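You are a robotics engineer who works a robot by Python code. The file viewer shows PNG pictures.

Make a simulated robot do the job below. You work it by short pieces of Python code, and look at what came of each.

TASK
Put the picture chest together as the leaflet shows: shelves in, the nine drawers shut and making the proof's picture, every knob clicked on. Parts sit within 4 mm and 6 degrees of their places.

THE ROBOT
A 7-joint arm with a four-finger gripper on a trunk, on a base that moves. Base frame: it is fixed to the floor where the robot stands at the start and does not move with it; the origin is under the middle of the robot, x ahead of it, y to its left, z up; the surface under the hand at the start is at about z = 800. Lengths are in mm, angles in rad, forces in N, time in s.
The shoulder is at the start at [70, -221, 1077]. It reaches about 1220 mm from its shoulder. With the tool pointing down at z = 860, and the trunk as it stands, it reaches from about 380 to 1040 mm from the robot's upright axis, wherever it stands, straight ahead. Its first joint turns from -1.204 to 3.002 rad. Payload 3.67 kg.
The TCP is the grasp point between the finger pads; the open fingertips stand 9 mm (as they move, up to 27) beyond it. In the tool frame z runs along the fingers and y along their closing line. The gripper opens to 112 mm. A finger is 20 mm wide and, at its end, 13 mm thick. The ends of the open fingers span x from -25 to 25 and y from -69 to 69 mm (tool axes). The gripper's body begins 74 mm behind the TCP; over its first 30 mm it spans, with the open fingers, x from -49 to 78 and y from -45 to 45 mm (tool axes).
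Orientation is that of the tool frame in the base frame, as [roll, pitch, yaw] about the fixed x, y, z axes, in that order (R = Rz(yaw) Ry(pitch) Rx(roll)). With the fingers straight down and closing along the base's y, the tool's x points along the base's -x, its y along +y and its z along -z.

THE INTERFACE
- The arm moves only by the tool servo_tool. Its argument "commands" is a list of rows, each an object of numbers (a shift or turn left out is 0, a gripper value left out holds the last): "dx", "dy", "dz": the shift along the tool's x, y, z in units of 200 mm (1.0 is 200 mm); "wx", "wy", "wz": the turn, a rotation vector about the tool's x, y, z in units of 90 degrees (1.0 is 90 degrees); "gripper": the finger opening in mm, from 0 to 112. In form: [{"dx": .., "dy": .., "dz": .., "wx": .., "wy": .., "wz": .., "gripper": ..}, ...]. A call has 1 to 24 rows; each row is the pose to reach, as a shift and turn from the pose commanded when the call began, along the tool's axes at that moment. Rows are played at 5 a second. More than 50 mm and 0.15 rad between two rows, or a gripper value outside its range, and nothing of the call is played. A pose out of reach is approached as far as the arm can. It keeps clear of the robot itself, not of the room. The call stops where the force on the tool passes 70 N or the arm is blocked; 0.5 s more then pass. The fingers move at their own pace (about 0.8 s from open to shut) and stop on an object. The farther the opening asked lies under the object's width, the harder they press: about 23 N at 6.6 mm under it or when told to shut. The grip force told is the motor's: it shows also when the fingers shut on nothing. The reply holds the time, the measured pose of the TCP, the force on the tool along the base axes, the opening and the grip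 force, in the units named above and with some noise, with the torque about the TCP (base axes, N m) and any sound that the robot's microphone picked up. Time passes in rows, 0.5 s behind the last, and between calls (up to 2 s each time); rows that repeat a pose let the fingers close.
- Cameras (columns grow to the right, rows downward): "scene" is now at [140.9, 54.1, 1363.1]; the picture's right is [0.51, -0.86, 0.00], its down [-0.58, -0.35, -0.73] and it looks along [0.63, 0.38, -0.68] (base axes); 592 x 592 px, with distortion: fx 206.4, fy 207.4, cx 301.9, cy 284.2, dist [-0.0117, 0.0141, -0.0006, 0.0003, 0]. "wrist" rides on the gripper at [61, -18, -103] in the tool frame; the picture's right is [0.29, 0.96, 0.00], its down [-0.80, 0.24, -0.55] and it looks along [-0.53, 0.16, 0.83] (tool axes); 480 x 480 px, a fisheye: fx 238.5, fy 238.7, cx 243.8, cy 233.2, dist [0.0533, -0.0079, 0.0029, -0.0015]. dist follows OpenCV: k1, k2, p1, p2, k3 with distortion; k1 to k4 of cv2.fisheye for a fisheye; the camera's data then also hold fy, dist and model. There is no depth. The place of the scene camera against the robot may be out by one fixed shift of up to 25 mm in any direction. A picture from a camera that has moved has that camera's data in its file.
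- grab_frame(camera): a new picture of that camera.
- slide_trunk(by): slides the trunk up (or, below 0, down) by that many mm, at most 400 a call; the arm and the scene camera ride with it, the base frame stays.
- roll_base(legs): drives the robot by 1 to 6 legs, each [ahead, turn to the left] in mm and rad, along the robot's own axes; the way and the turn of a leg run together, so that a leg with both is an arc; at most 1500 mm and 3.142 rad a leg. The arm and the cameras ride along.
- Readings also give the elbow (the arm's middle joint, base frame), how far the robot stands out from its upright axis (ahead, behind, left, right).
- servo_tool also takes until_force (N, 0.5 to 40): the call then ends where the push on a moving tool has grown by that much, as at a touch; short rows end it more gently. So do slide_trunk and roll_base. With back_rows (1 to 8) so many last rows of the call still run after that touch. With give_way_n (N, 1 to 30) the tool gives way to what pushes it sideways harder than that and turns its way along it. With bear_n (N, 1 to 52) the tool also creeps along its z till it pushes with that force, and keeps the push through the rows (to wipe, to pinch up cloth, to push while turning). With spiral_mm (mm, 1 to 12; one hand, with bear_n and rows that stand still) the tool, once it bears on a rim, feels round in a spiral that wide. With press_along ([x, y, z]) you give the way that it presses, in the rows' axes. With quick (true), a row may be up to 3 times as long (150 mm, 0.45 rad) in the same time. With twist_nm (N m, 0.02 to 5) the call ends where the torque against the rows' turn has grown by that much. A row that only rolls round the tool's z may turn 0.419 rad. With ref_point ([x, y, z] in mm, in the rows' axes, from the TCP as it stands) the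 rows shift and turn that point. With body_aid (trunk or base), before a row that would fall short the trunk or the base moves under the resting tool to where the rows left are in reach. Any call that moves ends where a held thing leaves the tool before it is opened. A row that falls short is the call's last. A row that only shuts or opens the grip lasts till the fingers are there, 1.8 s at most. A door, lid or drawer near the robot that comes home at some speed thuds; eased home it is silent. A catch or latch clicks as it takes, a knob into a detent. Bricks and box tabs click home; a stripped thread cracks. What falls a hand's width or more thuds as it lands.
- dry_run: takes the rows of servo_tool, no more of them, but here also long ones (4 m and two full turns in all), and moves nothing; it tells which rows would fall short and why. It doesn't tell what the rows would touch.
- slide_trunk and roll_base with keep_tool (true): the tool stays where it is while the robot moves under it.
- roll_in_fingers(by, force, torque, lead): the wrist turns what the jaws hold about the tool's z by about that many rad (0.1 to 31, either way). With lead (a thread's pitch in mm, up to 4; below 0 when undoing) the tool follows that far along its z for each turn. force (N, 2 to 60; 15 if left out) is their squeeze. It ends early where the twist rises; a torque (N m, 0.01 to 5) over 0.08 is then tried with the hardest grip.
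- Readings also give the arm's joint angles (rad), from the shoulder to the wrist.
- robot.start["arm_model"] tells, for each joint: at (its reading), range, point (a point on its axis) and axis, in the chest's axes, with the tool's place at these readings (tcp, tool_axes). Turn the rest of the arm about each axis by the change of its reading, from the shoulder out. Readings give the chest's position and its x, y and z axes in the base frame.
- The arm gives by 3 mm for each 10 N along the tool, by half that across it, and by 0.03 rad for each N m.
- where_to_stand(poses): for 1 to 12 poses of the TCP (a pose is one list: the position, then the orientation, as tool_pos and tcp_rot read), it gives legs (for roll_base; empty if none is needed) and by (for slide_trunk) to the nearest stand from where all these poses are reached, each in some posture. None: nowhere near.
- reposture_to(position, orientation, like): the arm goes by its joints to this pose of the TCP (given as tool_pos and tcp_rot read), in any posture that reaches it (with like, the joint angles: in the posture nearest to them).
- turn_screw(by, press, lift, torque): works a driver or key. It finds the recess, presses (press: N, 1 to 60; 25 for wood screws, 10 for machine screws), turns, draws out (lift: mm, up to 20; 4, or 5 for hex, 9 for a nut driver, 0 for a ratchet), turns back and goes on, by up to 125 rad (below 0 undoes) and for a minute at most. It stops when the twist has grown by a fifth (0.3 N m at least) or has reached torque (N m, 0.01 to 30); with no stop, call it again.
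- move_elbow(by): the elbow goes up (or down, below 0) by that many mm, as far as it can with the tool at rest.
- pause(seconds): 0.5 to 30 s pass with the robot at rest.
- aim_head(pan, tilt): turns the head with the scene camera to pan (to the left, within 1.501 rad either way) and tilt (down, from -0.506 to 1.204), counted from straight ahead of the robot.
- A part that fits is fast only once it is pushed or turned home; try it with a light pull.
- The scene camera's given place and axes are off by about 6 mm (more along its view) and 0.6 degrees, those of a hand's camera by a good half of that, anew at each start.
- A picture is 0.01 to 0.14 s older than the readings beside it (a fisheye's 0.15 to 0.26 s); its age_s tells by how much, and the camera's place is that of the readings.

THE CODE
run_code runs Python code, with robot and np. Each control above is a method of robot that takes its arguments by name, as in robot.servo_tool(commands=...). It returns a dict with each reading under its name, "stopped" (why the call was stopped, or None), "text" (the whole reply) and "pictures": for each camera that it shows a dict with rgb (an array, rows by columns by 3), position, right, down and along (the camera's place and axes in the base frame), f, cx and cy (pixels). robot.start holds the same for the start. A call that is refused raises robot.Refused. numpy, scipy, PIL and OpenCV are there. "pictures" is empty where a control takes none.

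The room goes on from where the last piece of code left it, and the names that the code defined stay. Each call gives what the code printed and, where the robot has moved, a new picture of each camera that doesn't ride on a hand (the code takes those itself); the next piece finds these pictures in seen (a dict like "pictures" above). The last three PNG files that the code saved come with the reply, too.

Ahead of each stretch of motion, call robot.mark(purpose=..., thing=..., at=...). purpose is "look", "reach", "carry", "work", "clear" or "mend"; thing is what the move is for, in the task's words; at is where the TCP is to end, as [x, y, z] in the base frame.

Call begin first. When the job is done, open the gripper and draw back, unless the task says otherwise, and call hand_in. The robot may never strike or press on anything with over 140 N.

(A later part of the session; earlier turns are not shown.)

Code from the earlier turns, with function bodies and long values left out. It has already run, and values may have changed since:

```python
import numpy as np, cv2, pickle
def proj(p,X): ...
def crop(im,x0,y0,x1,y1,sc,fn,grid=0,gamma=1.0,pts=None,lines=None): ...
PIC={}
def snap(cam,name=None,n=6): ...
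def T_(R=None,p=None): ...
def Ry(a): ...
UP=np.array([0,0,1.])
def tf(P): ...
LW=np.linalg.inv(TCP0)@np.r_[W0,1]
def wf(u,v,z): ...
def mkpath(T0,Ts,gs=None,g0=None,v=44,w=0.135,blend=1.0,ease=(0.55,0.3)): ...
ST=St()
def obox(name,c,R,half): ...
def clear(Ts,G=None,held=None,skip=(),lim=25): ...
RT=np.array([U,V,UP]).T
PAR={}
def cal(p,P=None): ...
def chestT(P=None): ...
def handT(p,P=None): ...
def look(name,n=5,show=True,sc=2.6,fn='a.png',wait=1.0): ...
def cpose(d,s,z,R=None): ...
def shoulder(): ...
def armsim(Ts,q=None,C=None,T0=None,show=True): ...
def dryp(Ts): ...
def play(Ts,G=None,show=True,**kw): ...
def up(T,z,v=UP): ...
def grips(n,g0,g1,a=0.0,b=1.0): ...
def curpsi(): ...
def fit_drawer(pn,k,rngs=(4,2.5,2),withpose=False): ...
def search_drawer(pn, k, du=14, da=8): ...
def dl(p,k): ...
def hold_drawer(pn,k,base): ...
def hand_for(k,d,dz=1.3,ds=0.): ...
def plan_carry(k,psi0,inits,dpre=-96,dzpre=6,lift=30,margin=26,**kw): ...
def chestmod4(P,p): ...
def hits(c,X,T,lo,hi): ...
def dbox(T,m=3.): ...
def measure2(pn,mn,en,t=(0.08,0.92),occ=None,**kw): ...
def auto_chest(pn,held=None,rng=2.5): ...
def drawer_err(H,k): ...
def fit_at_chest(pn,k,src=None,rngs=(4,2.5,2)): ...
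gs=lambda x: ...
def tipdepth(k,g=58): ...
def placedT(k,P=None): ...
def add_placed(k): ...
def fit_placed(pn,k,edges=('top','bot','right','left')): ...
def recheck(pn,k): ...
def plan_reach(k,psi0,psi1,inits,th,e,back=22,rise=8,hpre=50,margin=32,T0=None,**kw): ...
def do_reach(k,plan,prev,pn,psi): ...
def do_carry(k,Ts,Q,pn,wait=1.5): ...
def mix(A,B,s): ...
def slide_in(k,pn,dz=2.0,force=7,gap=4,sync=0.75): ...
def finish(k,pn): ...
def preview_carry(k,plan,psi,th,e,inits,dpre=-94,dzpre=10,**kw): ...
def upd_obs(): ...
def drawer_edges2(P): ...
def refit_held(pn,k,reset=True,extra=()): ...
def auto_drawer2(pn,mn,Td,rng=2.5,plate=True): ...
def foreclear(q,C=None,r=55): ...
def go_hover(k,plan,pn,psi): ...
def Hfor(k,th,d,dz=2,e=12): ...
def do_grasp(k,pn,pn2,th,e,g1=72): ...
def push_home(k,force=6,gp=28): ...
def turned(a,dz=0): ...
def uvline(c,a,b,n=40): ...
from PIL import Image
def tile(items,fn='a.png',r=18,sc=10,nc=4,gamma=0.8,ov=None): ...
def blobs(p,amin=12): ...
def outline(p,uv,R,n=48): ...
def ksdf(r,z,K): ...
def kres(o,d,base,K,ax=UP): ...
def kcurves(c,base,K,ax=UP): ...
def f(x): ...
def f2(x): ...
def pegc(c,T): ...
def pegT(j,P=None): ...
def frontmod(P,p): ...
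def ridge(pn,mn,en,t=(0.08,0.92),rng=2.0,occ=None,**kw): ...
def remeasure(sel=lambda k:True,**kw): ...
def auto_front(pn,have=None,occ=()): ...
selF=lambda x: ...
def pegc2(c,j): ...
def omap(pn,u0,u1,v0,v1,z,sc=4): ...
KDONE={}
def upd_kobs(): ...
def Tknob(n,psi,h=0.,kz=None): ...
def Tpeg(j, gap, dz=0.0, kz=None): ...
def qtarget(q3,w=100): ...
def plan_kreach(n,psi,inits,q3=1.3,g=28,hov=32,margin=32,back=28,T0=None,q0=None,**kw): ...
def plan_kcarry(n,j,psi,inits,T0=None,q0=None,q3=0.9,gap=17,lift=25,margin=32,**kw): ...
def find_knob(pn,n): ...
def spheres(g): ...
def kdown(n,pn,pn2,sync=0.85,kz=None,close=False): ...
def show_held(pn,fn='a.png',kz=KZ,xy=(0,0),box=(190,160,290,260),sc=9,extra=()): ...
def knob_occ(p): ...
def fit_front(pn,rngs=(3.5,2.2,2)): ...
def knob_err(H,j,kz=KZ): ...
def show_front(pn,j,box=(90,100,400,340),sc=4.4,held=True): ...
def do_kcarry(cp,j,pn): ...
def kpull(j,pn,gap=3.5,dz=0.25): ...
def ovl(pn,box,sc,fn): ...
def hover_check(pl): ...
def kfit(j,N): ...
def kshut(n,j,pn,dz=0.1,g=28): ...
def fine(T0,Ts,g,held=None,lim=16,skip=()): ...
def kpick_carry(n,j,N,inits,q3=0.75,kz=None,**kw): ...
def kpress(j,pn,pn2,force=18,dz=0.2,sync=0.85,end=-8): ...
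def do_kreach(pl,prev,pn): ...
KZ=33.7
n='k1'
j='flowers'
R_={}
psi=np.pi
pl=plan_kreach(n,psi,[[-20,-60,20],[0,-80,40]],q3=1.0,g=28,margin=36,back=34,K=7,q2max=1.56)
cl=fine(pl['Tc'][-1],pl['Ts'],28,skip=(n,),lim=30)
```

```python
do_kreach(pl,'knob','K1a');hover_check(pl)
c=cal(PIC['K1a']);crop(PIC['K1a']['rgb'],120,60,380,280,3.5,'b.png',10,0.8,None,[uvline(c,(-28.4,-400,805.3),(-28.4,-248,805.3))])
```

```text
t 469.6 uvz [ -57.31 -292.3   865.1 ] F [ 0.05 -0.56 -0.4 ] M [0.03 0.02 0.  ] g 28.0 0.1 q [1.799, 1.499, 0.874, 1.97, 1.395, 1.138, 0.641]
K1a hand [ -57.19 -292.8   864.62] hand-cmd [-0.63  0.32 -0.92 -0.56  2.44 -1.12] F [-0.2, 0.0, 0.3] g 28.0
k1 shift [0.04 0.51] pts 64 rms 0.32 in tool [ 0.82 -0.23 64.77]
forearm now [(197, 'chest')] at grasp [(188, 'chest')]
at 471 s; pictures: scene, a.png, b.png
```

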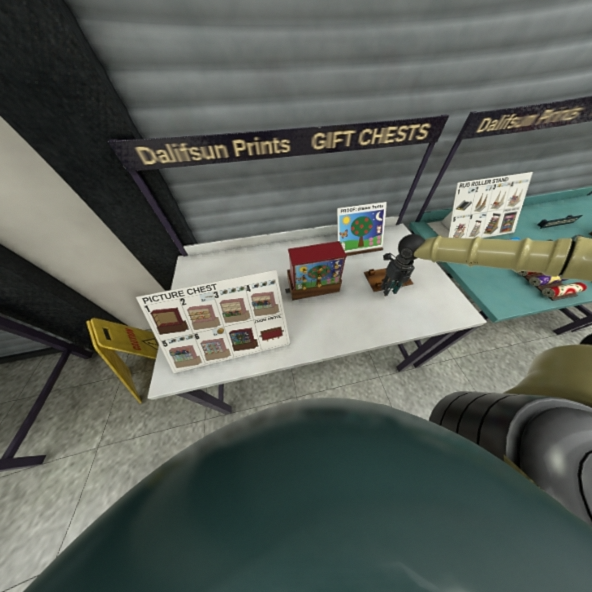

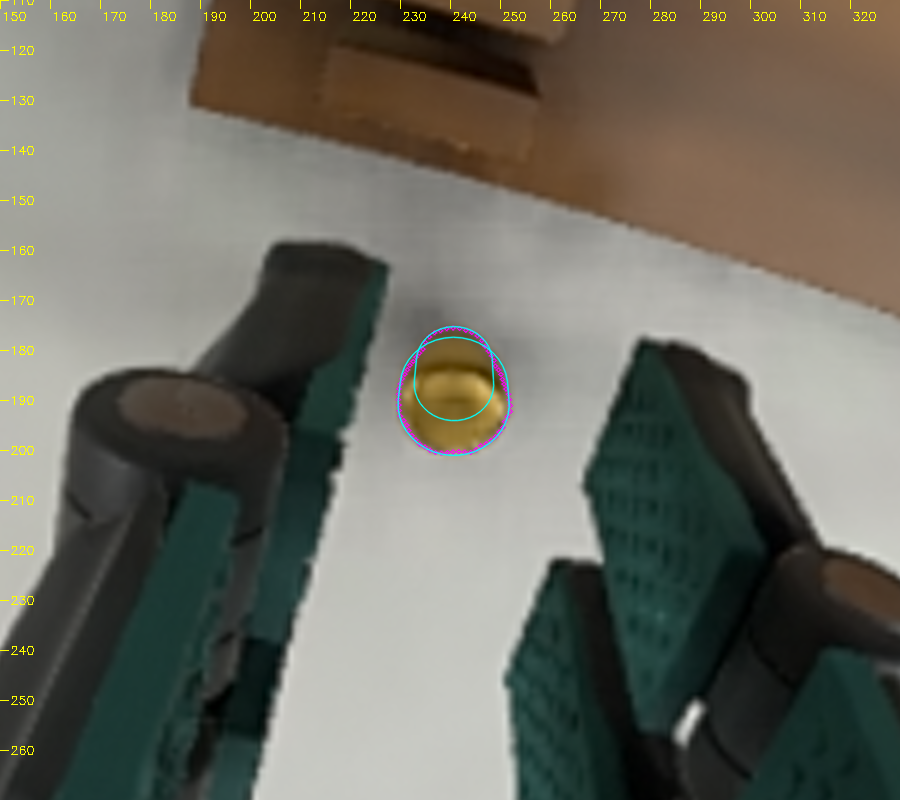

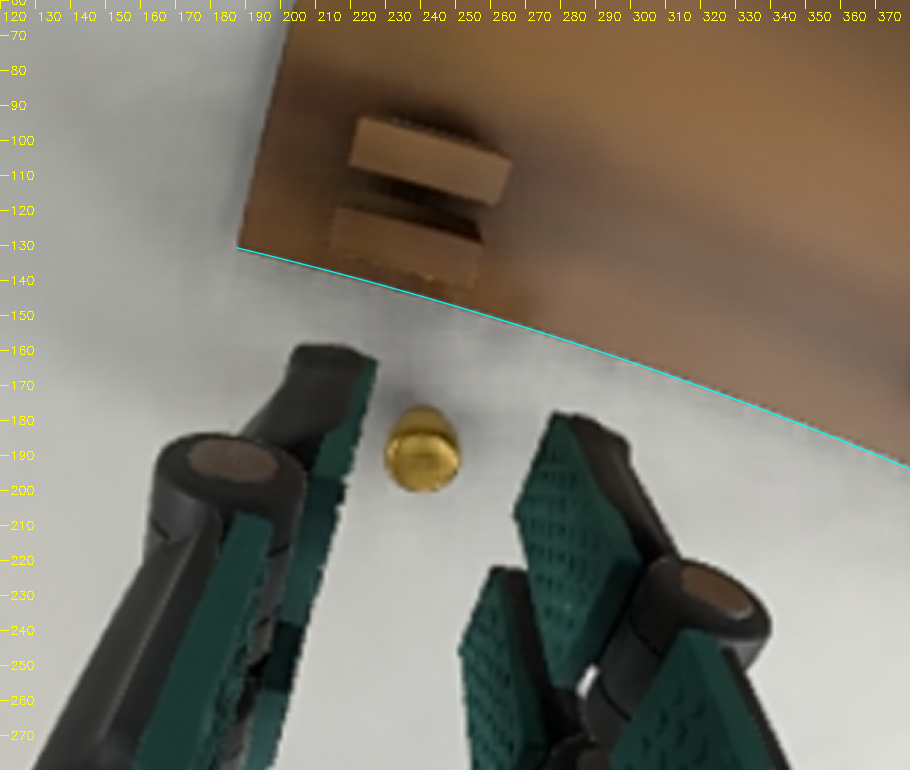

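```python
kpick_carry(n,j,'K1',[[0,-20,20],[-20,0,40]],q3=0.8,K=7,lift=38,q2max=1.56)
```

```text
t 472.3 uvz [ -56.01 -294.02  833.8 ] F [1.06 0.03 1.  ] M [ 0.04  0.02 -0.01] g 10.6 22.5 q [1.763, 1.463, 0.841, 1.939, 1.382, 1.066, 0.653]
K1c hand [ -56.03 -294.01  834.07] hand-cmd [ 0.49 -1.41  0.52  0.94  2.63 -1.72] F [0.0, 0.2, 0.5] g 10.6
 cost 2294
17 []
 sim margins [1.14 1.   1.68 0.08 1.48 0.32 0.83] end [ 1.3   1.08  0.78  2.28 -0.85  1.66  2.18] elbow [-253. -430. 1205.] forearm (84, 'table') maxdq 0.24 smin 0.48 q2max 1.56
 robust (np.float64(0.02), array([1.12, 0.98, 1.67, 0.04, 1.46, 0.29, 0.81]))
  every row is in reach
 path [[-60.0, -275.0, 883.0], [-70.0, -204.0, 899.0], [-76.0, -143.0, 905.0], [-79.0, -90.0, 909.0], [-69.0, -49.0, 909.0]]
fine []
t 476.6 uvz [-54.88 -48.33 910.1 ] F [0.59 0.55 0.  ] M [0. 0. 0.] g 10.0 23.0 q [1.274, 1.093, 0.808, 2.276, -0.85, 1.648, 2.171]
K1d hand [-55.63 -49.09 910.08] hand-cmd [-0.72 -0.32  0.83  5.08  4.83 -4.03] F [-0.1, 0.5, -0.6] g 10.0
K1drx=0.92(0.87) K1dry=0.39(0.94) K1drz=-0.69(0.61) K1dtx=-0.68(0.09) K1dty=-0.07(0.08) K1dtz=-0.44(0.11) | rms 0.16
    ('K1d', 'front', 'gh01') 26 mean -0.21 sd 0.57
    ('K1d', 'front', 'gv10') 14 mean -0.43 sd 0.45
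    ('K1d', 'front', 'gv20') 17 mean 0.71 sd 0.13
  fitted hand - cmd [-1.17 -0.25  0.15  4.39  4.43 -3.11] {'right': np.float64(0.34), 'up': np.float64(0.8), 'gap': np.float64(18.18), 'tilt': [3.1, -4.4]}
at 478 s; pictures: scene, b.png, a.png
```

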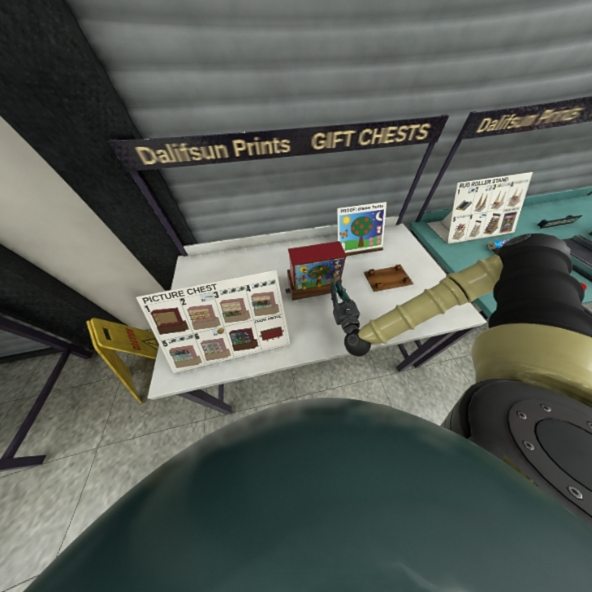

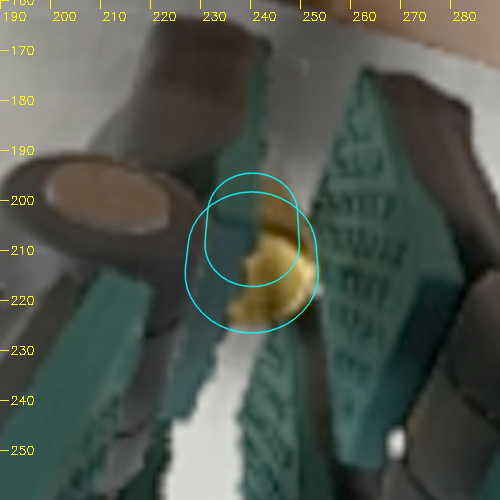

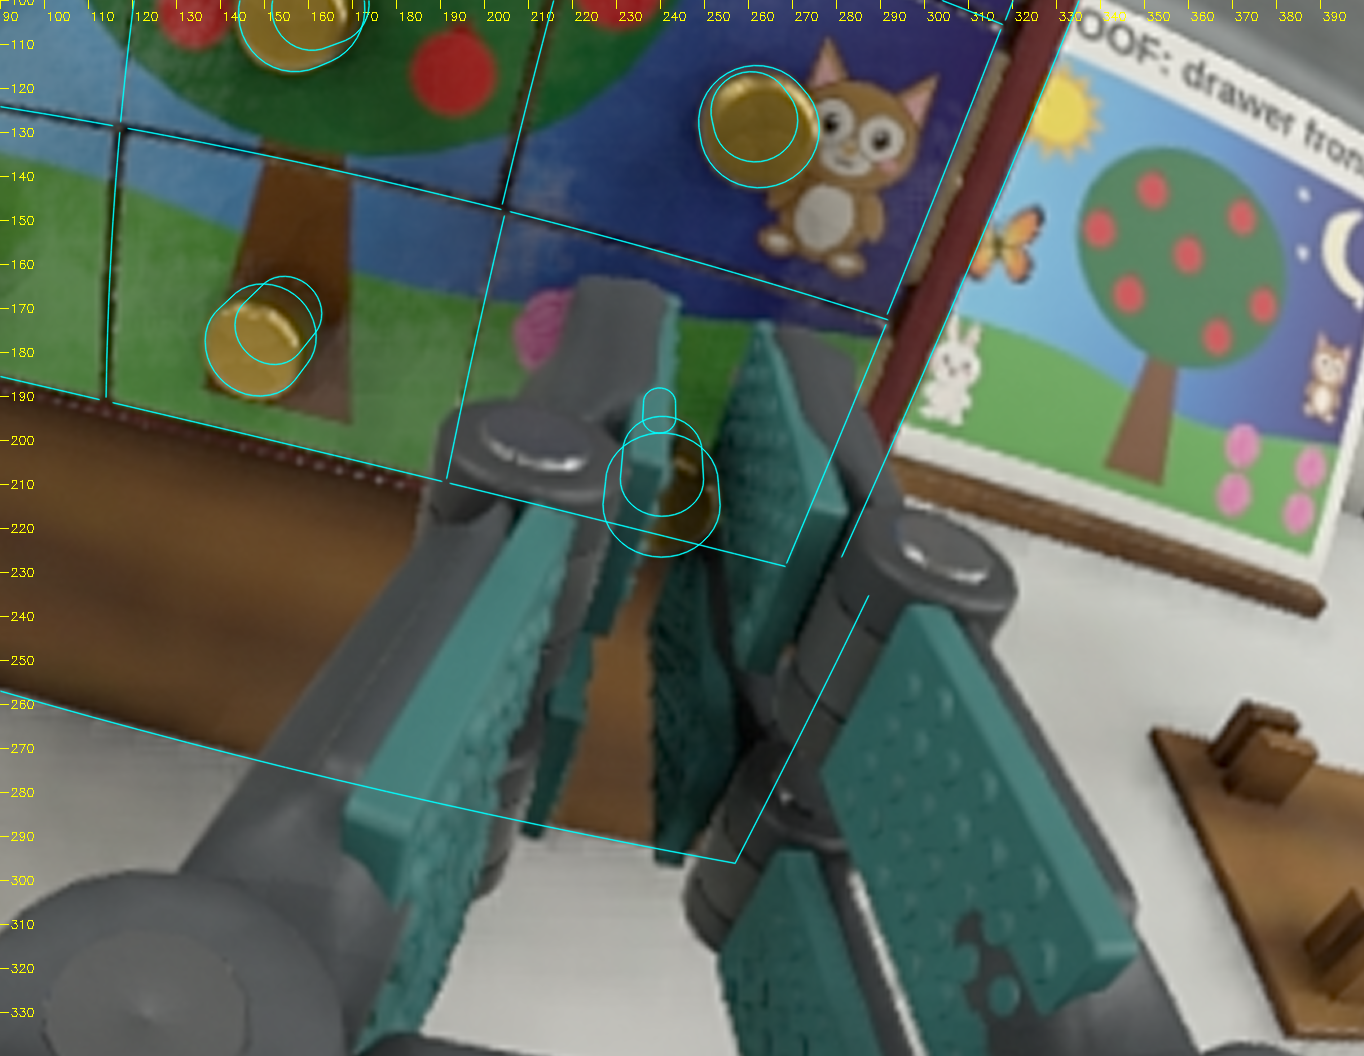

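```python
V2=[('flowers',pn) for pn in('K6d','K6d2','K6g','K7d','K2g','K8d')]
items=[(pn,proj(cal(PIC[pn]),(pegT(j_)@[0,0,3.5,1])[:3])) for j_,pn in V2]
tile(items,'b.png',r=10,sc=12,nc=6,gamma=0.65,ov=lambda i,pn:[(L,(0,255,255)) for L in pegc2(cal(PIC[pn]),V2[i][0])])
ST.cmd=mix(ST.cmd,handT(PIC['K1d']),0.85)
robot.mark(purpose='work',thing='knob',at=Tpeg(j,0)[:3,3].tolist())
r=play([Tpeg(j,13,0.25),Tpeg(j,9.5,0.25)],show=False);p=look('K1d2',wait=0.5,show=False);fit_front('K1d2');e=knob_err(handT(p),j);print(e)
if np.hypot(e['right'],e['up']-0.25)<1.3:
    ST.cmd=mix(ST.cmd,handT(p),0.8)
    r=play([Tpeg(j,g_,0.25) for g_ in np.arange(7.3,-7.0,-2.0)],until_force=20);p=look('K1e',wait=0.5,show=False);fit_front('K1e');print(knob_err(handT(p),j))
    if 'snap' in r['text']:
        r=kpull(j,'K1f',dz=0.2);tile([(pn,(250,205)) for pn in('K1e','K1f')],'a.png',r=70,sc=4.5,nc=2,gamma=0.6)
    else:show_front('K1e',j)
```

```text
K1d2 hand [-46.51 -49.14 909.02] hand-cmd [ 0.89 -0.42  0.32 -1.17 -0.4   2.34] F [-0.4, 0.8, -0.7] g 10.0
K1d2rx=0.76(0.81) K1d2ry=0.16(0.87) K1d2rz=-1.00(0.59) K1d2tx=0.21(0.08) K1d2ty=-0.50(0.07) K1d2tz=-0.11(0.10) | rms 0.14
    ('K1d2', 'front', 'gv01') 16 mean -0.21 sd 0.63
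    ('K1d2', 'front', 'gv20') 14 mean 0.70 sd 0.18
{'right': np.float64(-0.17), 'up': np.float64(0.79), 'gap': np.float64(8.73), 'tilt': [-3.1, 0.5]}
t 481.1 uvz [-38.14 -48.   908.8 ] F [-16.62  -0.82   0.8 ] M [-0.02  0.04 -0.02] g 10.0 23.2 q [1.292, 1.084, 0.815, 2.25, -0.827, 1.62, 2.178]
    heard : snap
K1e hand [-38.83 -48.21 908.89] hand-cmd [-7.63  0.38  0.19 -0.64  1.09  1.55] F [-13.1, -12.0, 0.3] g 10.0
K1erx=-0.10(0.79) K1ery=-0.45(0.87) K1erz=-0.66(0.59) K1etx=-0.00(0.07) K1ety=0.02(0.07) K1etz=-0.36(0.10) | rms 0.16
    ('K1e', 'front', 'r0') 5 mean -1.08 sd 0.17
    ('K1e', 'front', 'gv20') 13 mean 0.50 sd 0.58
{'right': np.float64(-0.47), 'up': np.float64(0.38), 'gap': np.float64(1.28), 'tilt': [-1.4, -1.5]}
t 482.3 uvz [-40.73 -48.46 909.8 ] F [ 1.05 -0.61  0.2 ] M [-0.03  0.06  0.  ] g 10.0 22.6 q [1.29, 1.086, 0.812, 2.253, -0.836, 1.625, 2.176]
K1f hand [-40.26 -48.86 908.2 ] hand-cmd [ 1.14 -0.19 -0.45 -1.21 -0.73  3.49] F [1.2, -0.1, -0.4] g 10.0
at 483 s; pictures: scene, b.png, a.png
```

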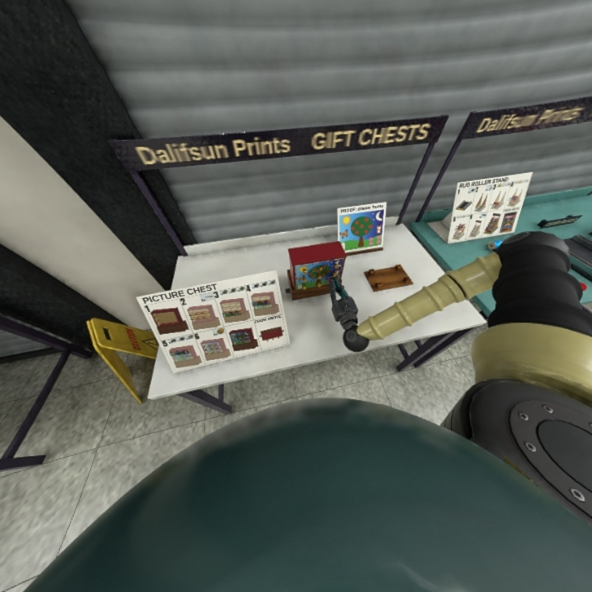

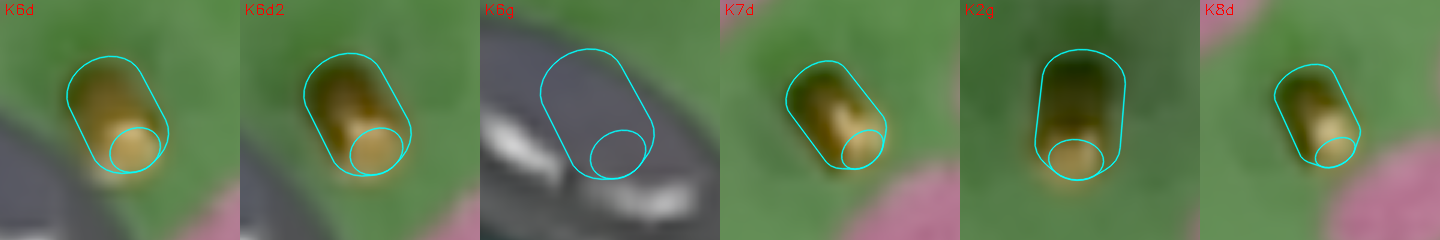

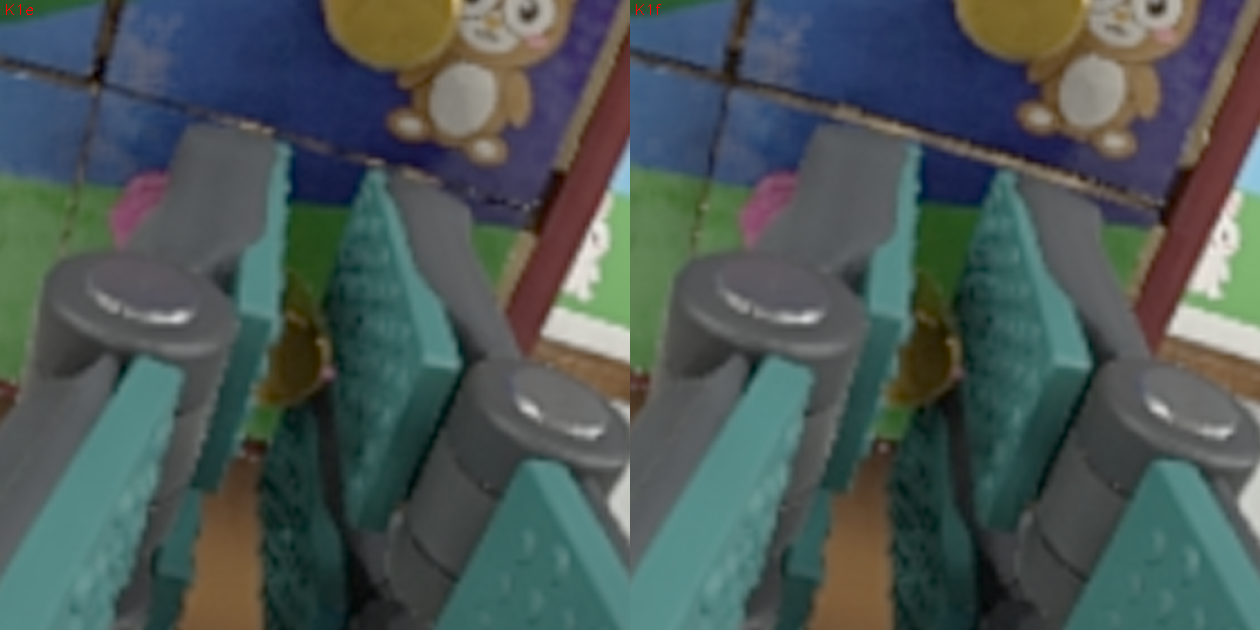

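```python
kshut(n,j,'K1g',dz=0.0);upd_kobs()
N_=chestT()[:3,0];T1=up(ST.cmd,-36,N_);T2=cpose(-150,0,960,None);T2=T_(Tpeg('mid',0)[:3,:3]@Ry(np.radians(-14)),T2[:3,3])
if T2[2,2]>0:T2[:3,:3]=Tpeg('mid',0)[:3,:3]@Ry(np.radians(14))
for dz_ in(0,-20,-35,-50):
    Tt=up(T2,dz_);print(dz_,np.linalg.norm((Tt@LW)[:3]-shoulder()))
T2=up(T2,-45)
Ts,G=mkpath(ST.cmd,[T1,T2],v=[22,36],blend=0.6);G=grips(len(Ts),28,100,0.35,0.95);G=[None if g_<31.5 else g_ for g_ in G]
print(len(Ts),clear(Ts[1:],G[1:],lim=25),dryp(Ts));Q=armsim(Ts);print(tf(T2[:3,3]),T2[:3,2])
```

```text
t 483.5 uvz [-39.06 -48.8  908.  ] F [-10.46   1.62  -1.5 ] M [-0.05  0.05 -0.02] g 10.0 22.9 q [1.293, 1.084, 0.812, 2.251, -0.829, 1.618, 2.178]
K1g hand [-38.75 -48.9  908.52] hand-cmd [-3.44 -0.28  0.07  0.54  1.43  4.63] F [0.5, 1.2, -0.4] g 28.4
K1grx=-1.04(0.80) K1gry=-0.54(0.86) K1grz=-0.91(0.60) K1gtx=-0.49(0.07) K1gty=-0.62(0.07) K1gtz=-0.12(0.09) | rms 0.15
    ('K1g', 'front', 'gv20') 14 mean 0.68 sd 0.12
0 352.35660172281683
-20 369.0353820968772
-35 381.7539352589445
-50 394.6327671798082
6 [(22.2, 'tips', 'kn_flowers', 0)] every row is in reach
 sim margins [1.68 1.41 1.75 0.02 2.   0.23 0.82] end [ 1.21  1.01  0.82  2.49 -0.67  1.78  2.03] elbow [-237. -407. 1175.] forearm (83, 'table') maxdq 0.07 smin 0.66 q2max 1.09
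[-150.08   10.46  915.  ] [ 0.74  0.62 -0.24]
at 485 s; pictures: scene, b.png
```

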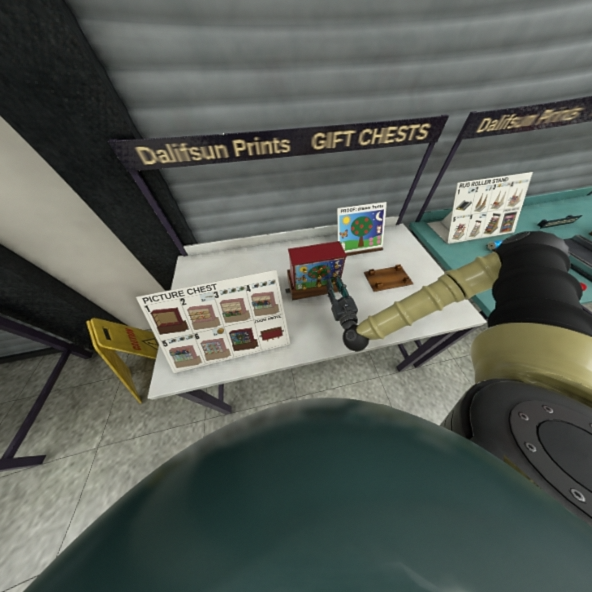

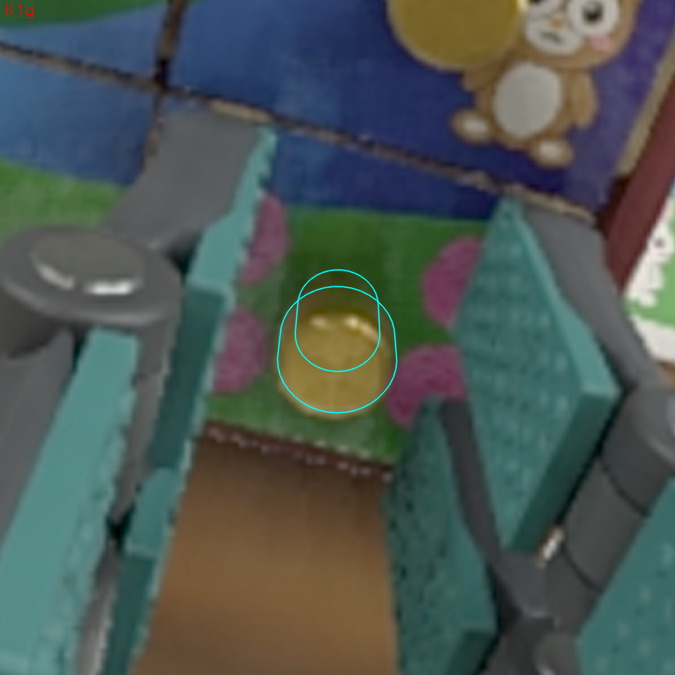

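```python
T2=T_(Tpeg('mid',0)[:3,:3],cpose(-140,-10,912,None)[:3,3])
Ts,G=mkpath(ST.cmd,[T1,T2],v=[22,32],blend=0.6);G=grips(len(Ts),28,104,0.3,0.95);G=[None if g_<31.5 else g_ for g_ in G]
cl=clear(Ts[1:],G[1:],lim=25);d=dryp(Ts);print(len(Ts),cl,d);Q=armsim(Ts)
if 'every row' in d and (not cl or cl[0][0]>12):
    robot.mark(purpose='clear',thing='picture chest',at=T2[:3,3].tolist());r=play(Ts,G)
    p=look('fin',wait=1.5,show=False);fit_front('fin')
    crop(p['rgb'],100,40,400,260,4.6,'b.png',0,0.8);show_front('fin',j,box=(100,40,400,260),sc=4.6,held=False)
```

```text
6 [(22.1, 'tips', 'kn_flowers', 0)] every row is in reach
 sim margins [1.68 1.38 1.75 0.13 1.93 0.13 0.82] end [ 1.15  0.98  0.79  2.38 -0.93  1.88  2.06] elbow [-234. -397. 1155.] forearm (83, 'table') maxdq 0.07 smin 0.69 q2max 1.09
t 486.7 uvz [-140.35    1.26  912.3 ] F [-0.35 -0.74 -0.1 ] M [-0.03 -0.03 -0.02] g 104.5 0.2 q [1.112, 1.009, 0.848, 2.384, -0.948, 1.843, 2.032]
fin hand [-140.52    0.28  912.2 ] hand-cmd [-0.52 -0.26  0.2  -1.97  0.59  0.72] F [-0.2, -0.3, 0.0] g 104.5
finrx=-0.23(1.05) finry=-0.33(1.02) finrz=0.07(0.69) fintx=-0.29(0.16) finty=0.34(0.17) fintz=0.37(0.15) | rms 0.13
    ('fin', 'front', 'l0') 19 mean -0.59 sd 0.49
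    ('fin', 'front', 'r0') 20 mean 1.24 sd 0.16
at 488 s; pictures: scene, b.png, a.png
```

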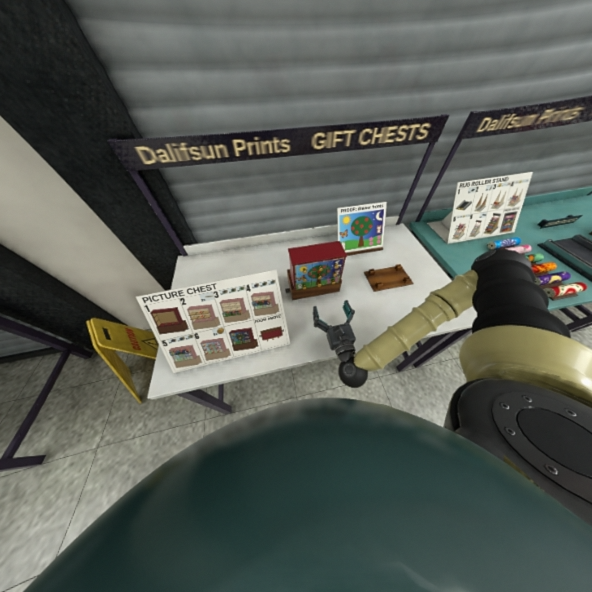

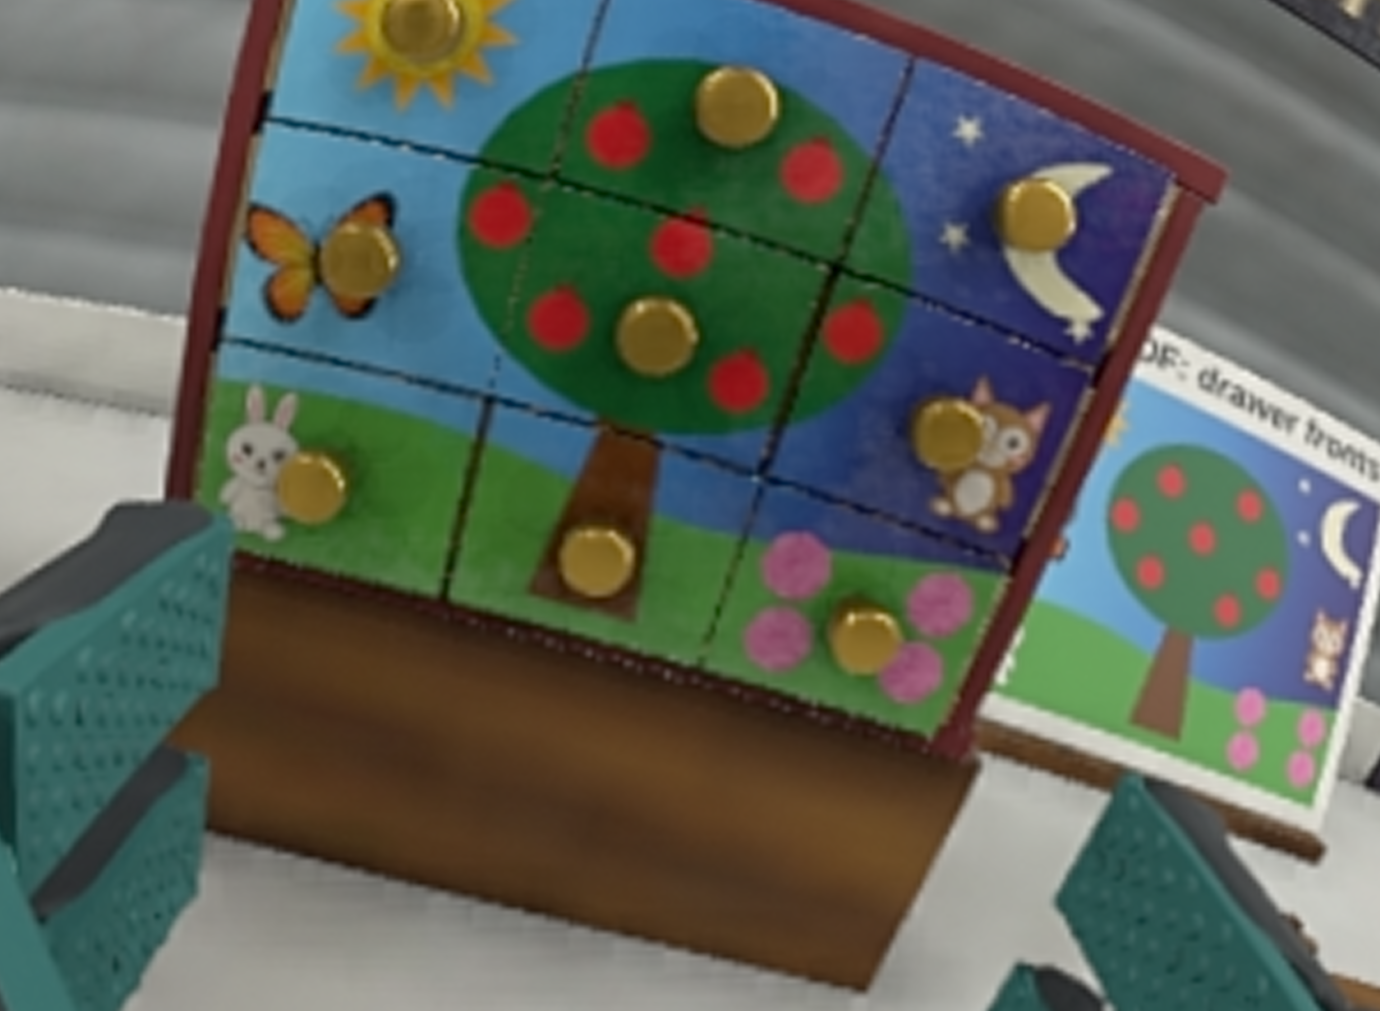

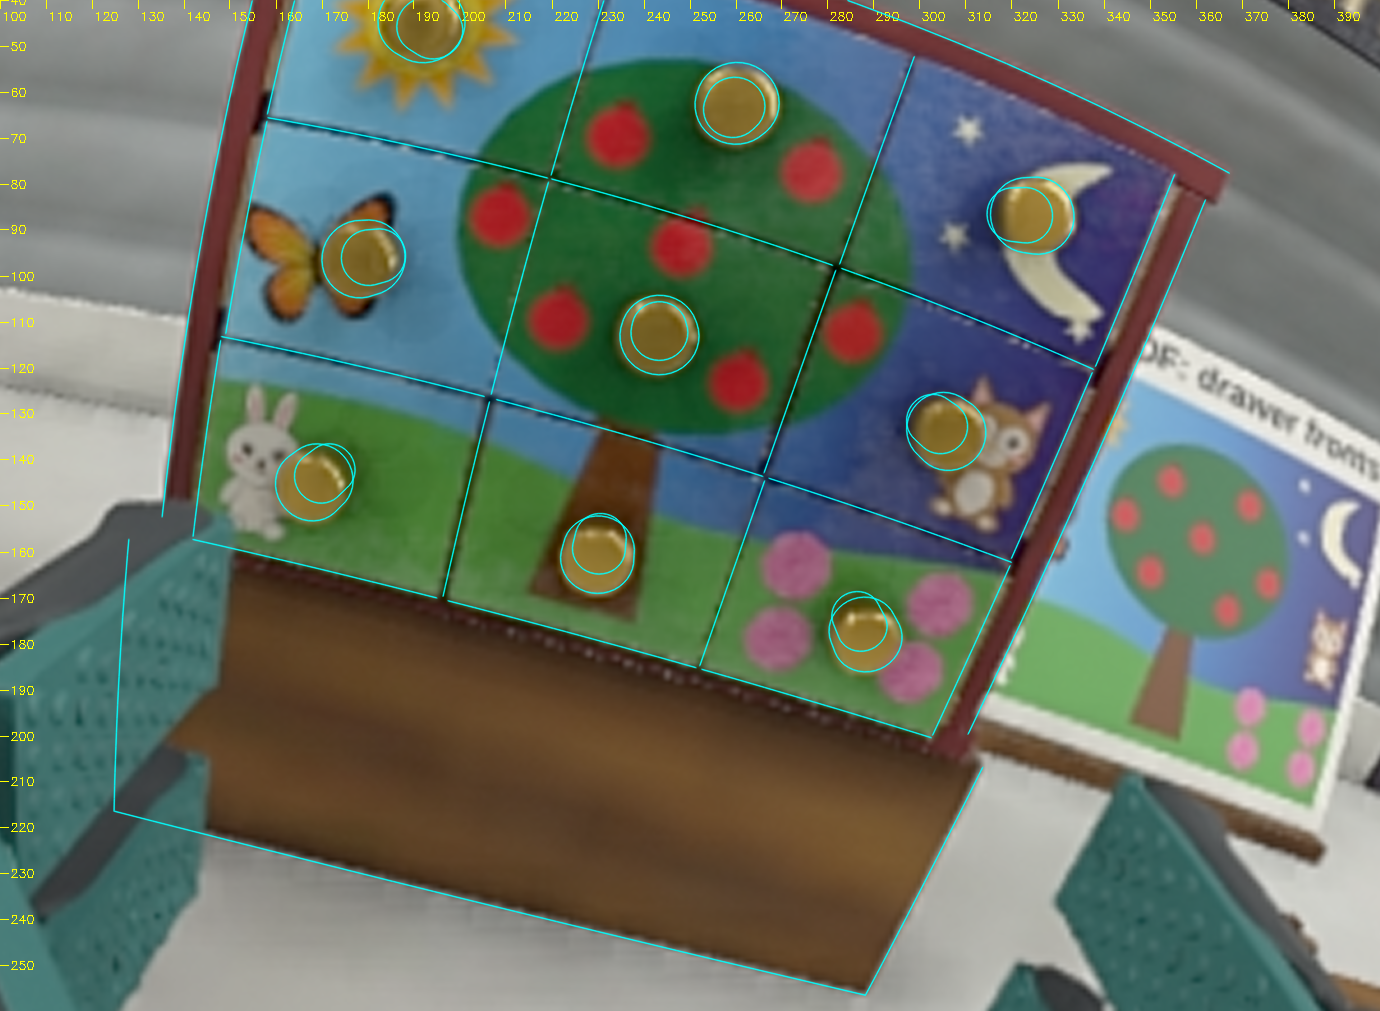

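```python
s=snap('scene','scfin');crop(s['rgb'],125,190,435,385,4.6,'a.png',0,0.9)
c=cal(PIC['fin']);O=(chestT()@[PAR['fd'],115,1040,1])[:3];ex=-chestT()[:3,1];sc=5
xx,yy=np.meshgrid(np.arange(230*sc)/sc,np.arange(170*sc)/sc);X=O+xx.reshape(-1,1)*ex-yy.reshape(-1,1)*UP;q=proj(c,X).reshape(xx.shape+(2,)).astype(np.float32)
Image.fromarray((255*np.clip(cv2.remap(np.asarray(PIC['fin']['rgb'],np.float32),q[...,0],q[...,1],cv2.INTER_CUBIC)/255,0,1)**0.8).astype(np.uint8)).save('b.png')
print(KDONE,ST.r['grip_width'],ST.r['force'])
```

```text
{'k3': 'mid', 'k8': 'butterfly', 'k7': 'rabbit', 'k4': 'sun', 'k5': 'topmid', 'k6': 'trunk', 'k9': 'moon', 'k2': 'owl', 'k1': 'flowers'} 104.5 [-0.2, -0.3, 0.0]
at 488 s; pictures: a.png, b.png
```

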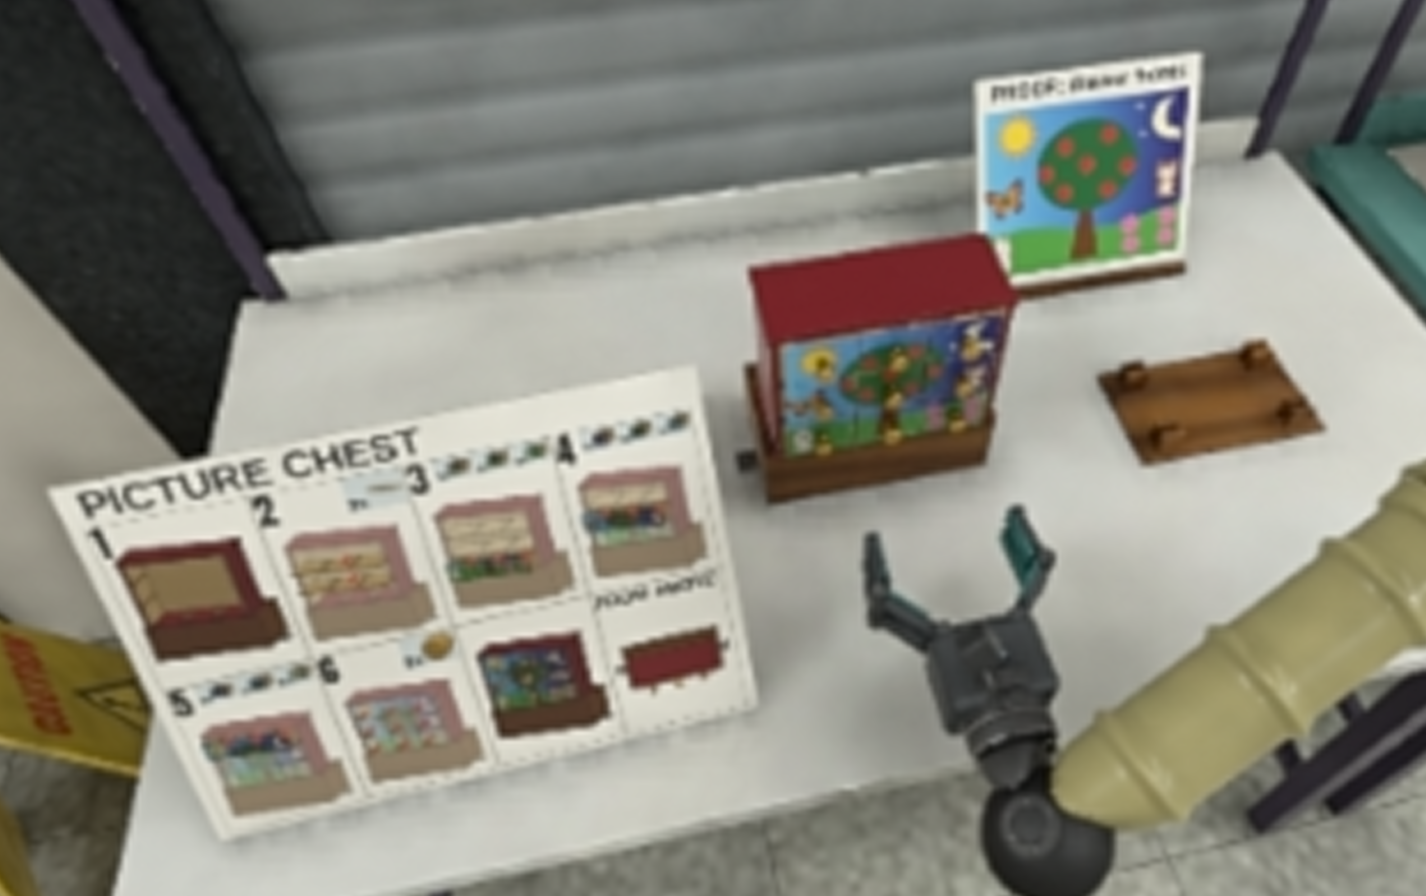

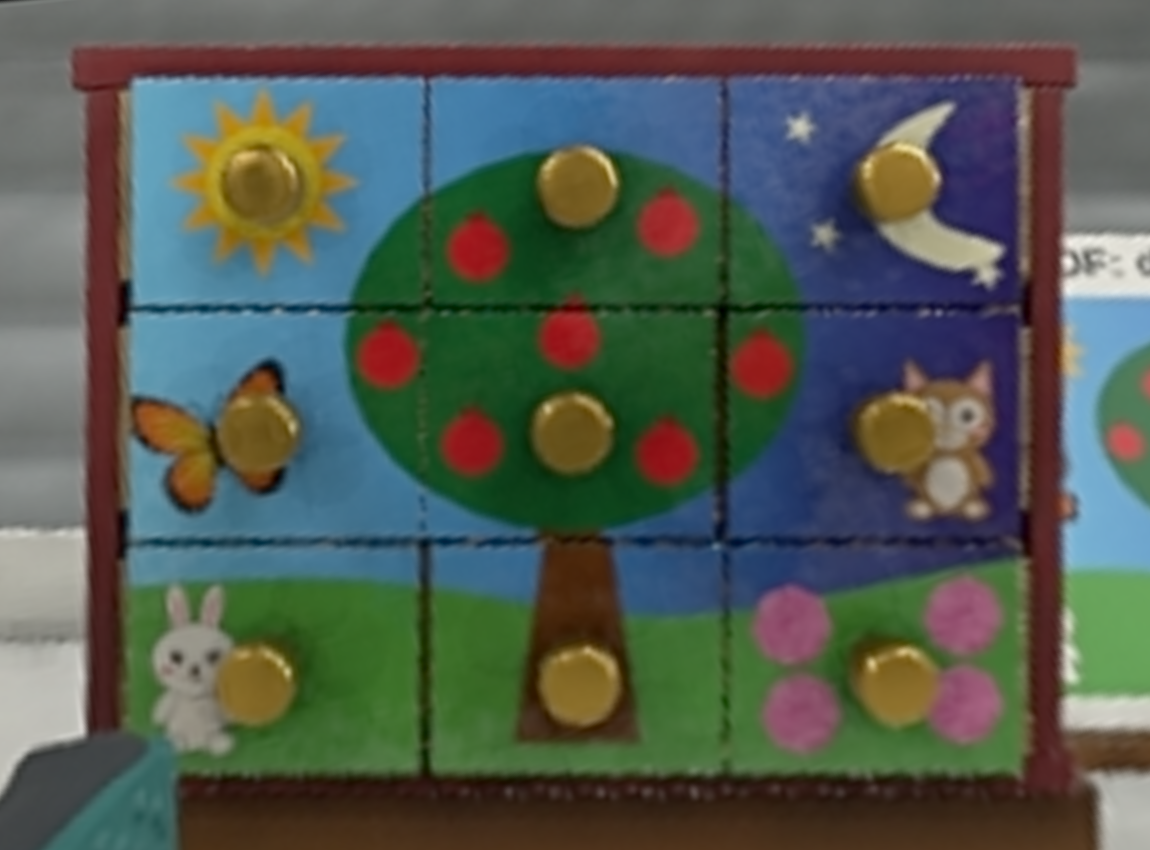

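Request:
hand_in()

```text
Handed in.
```

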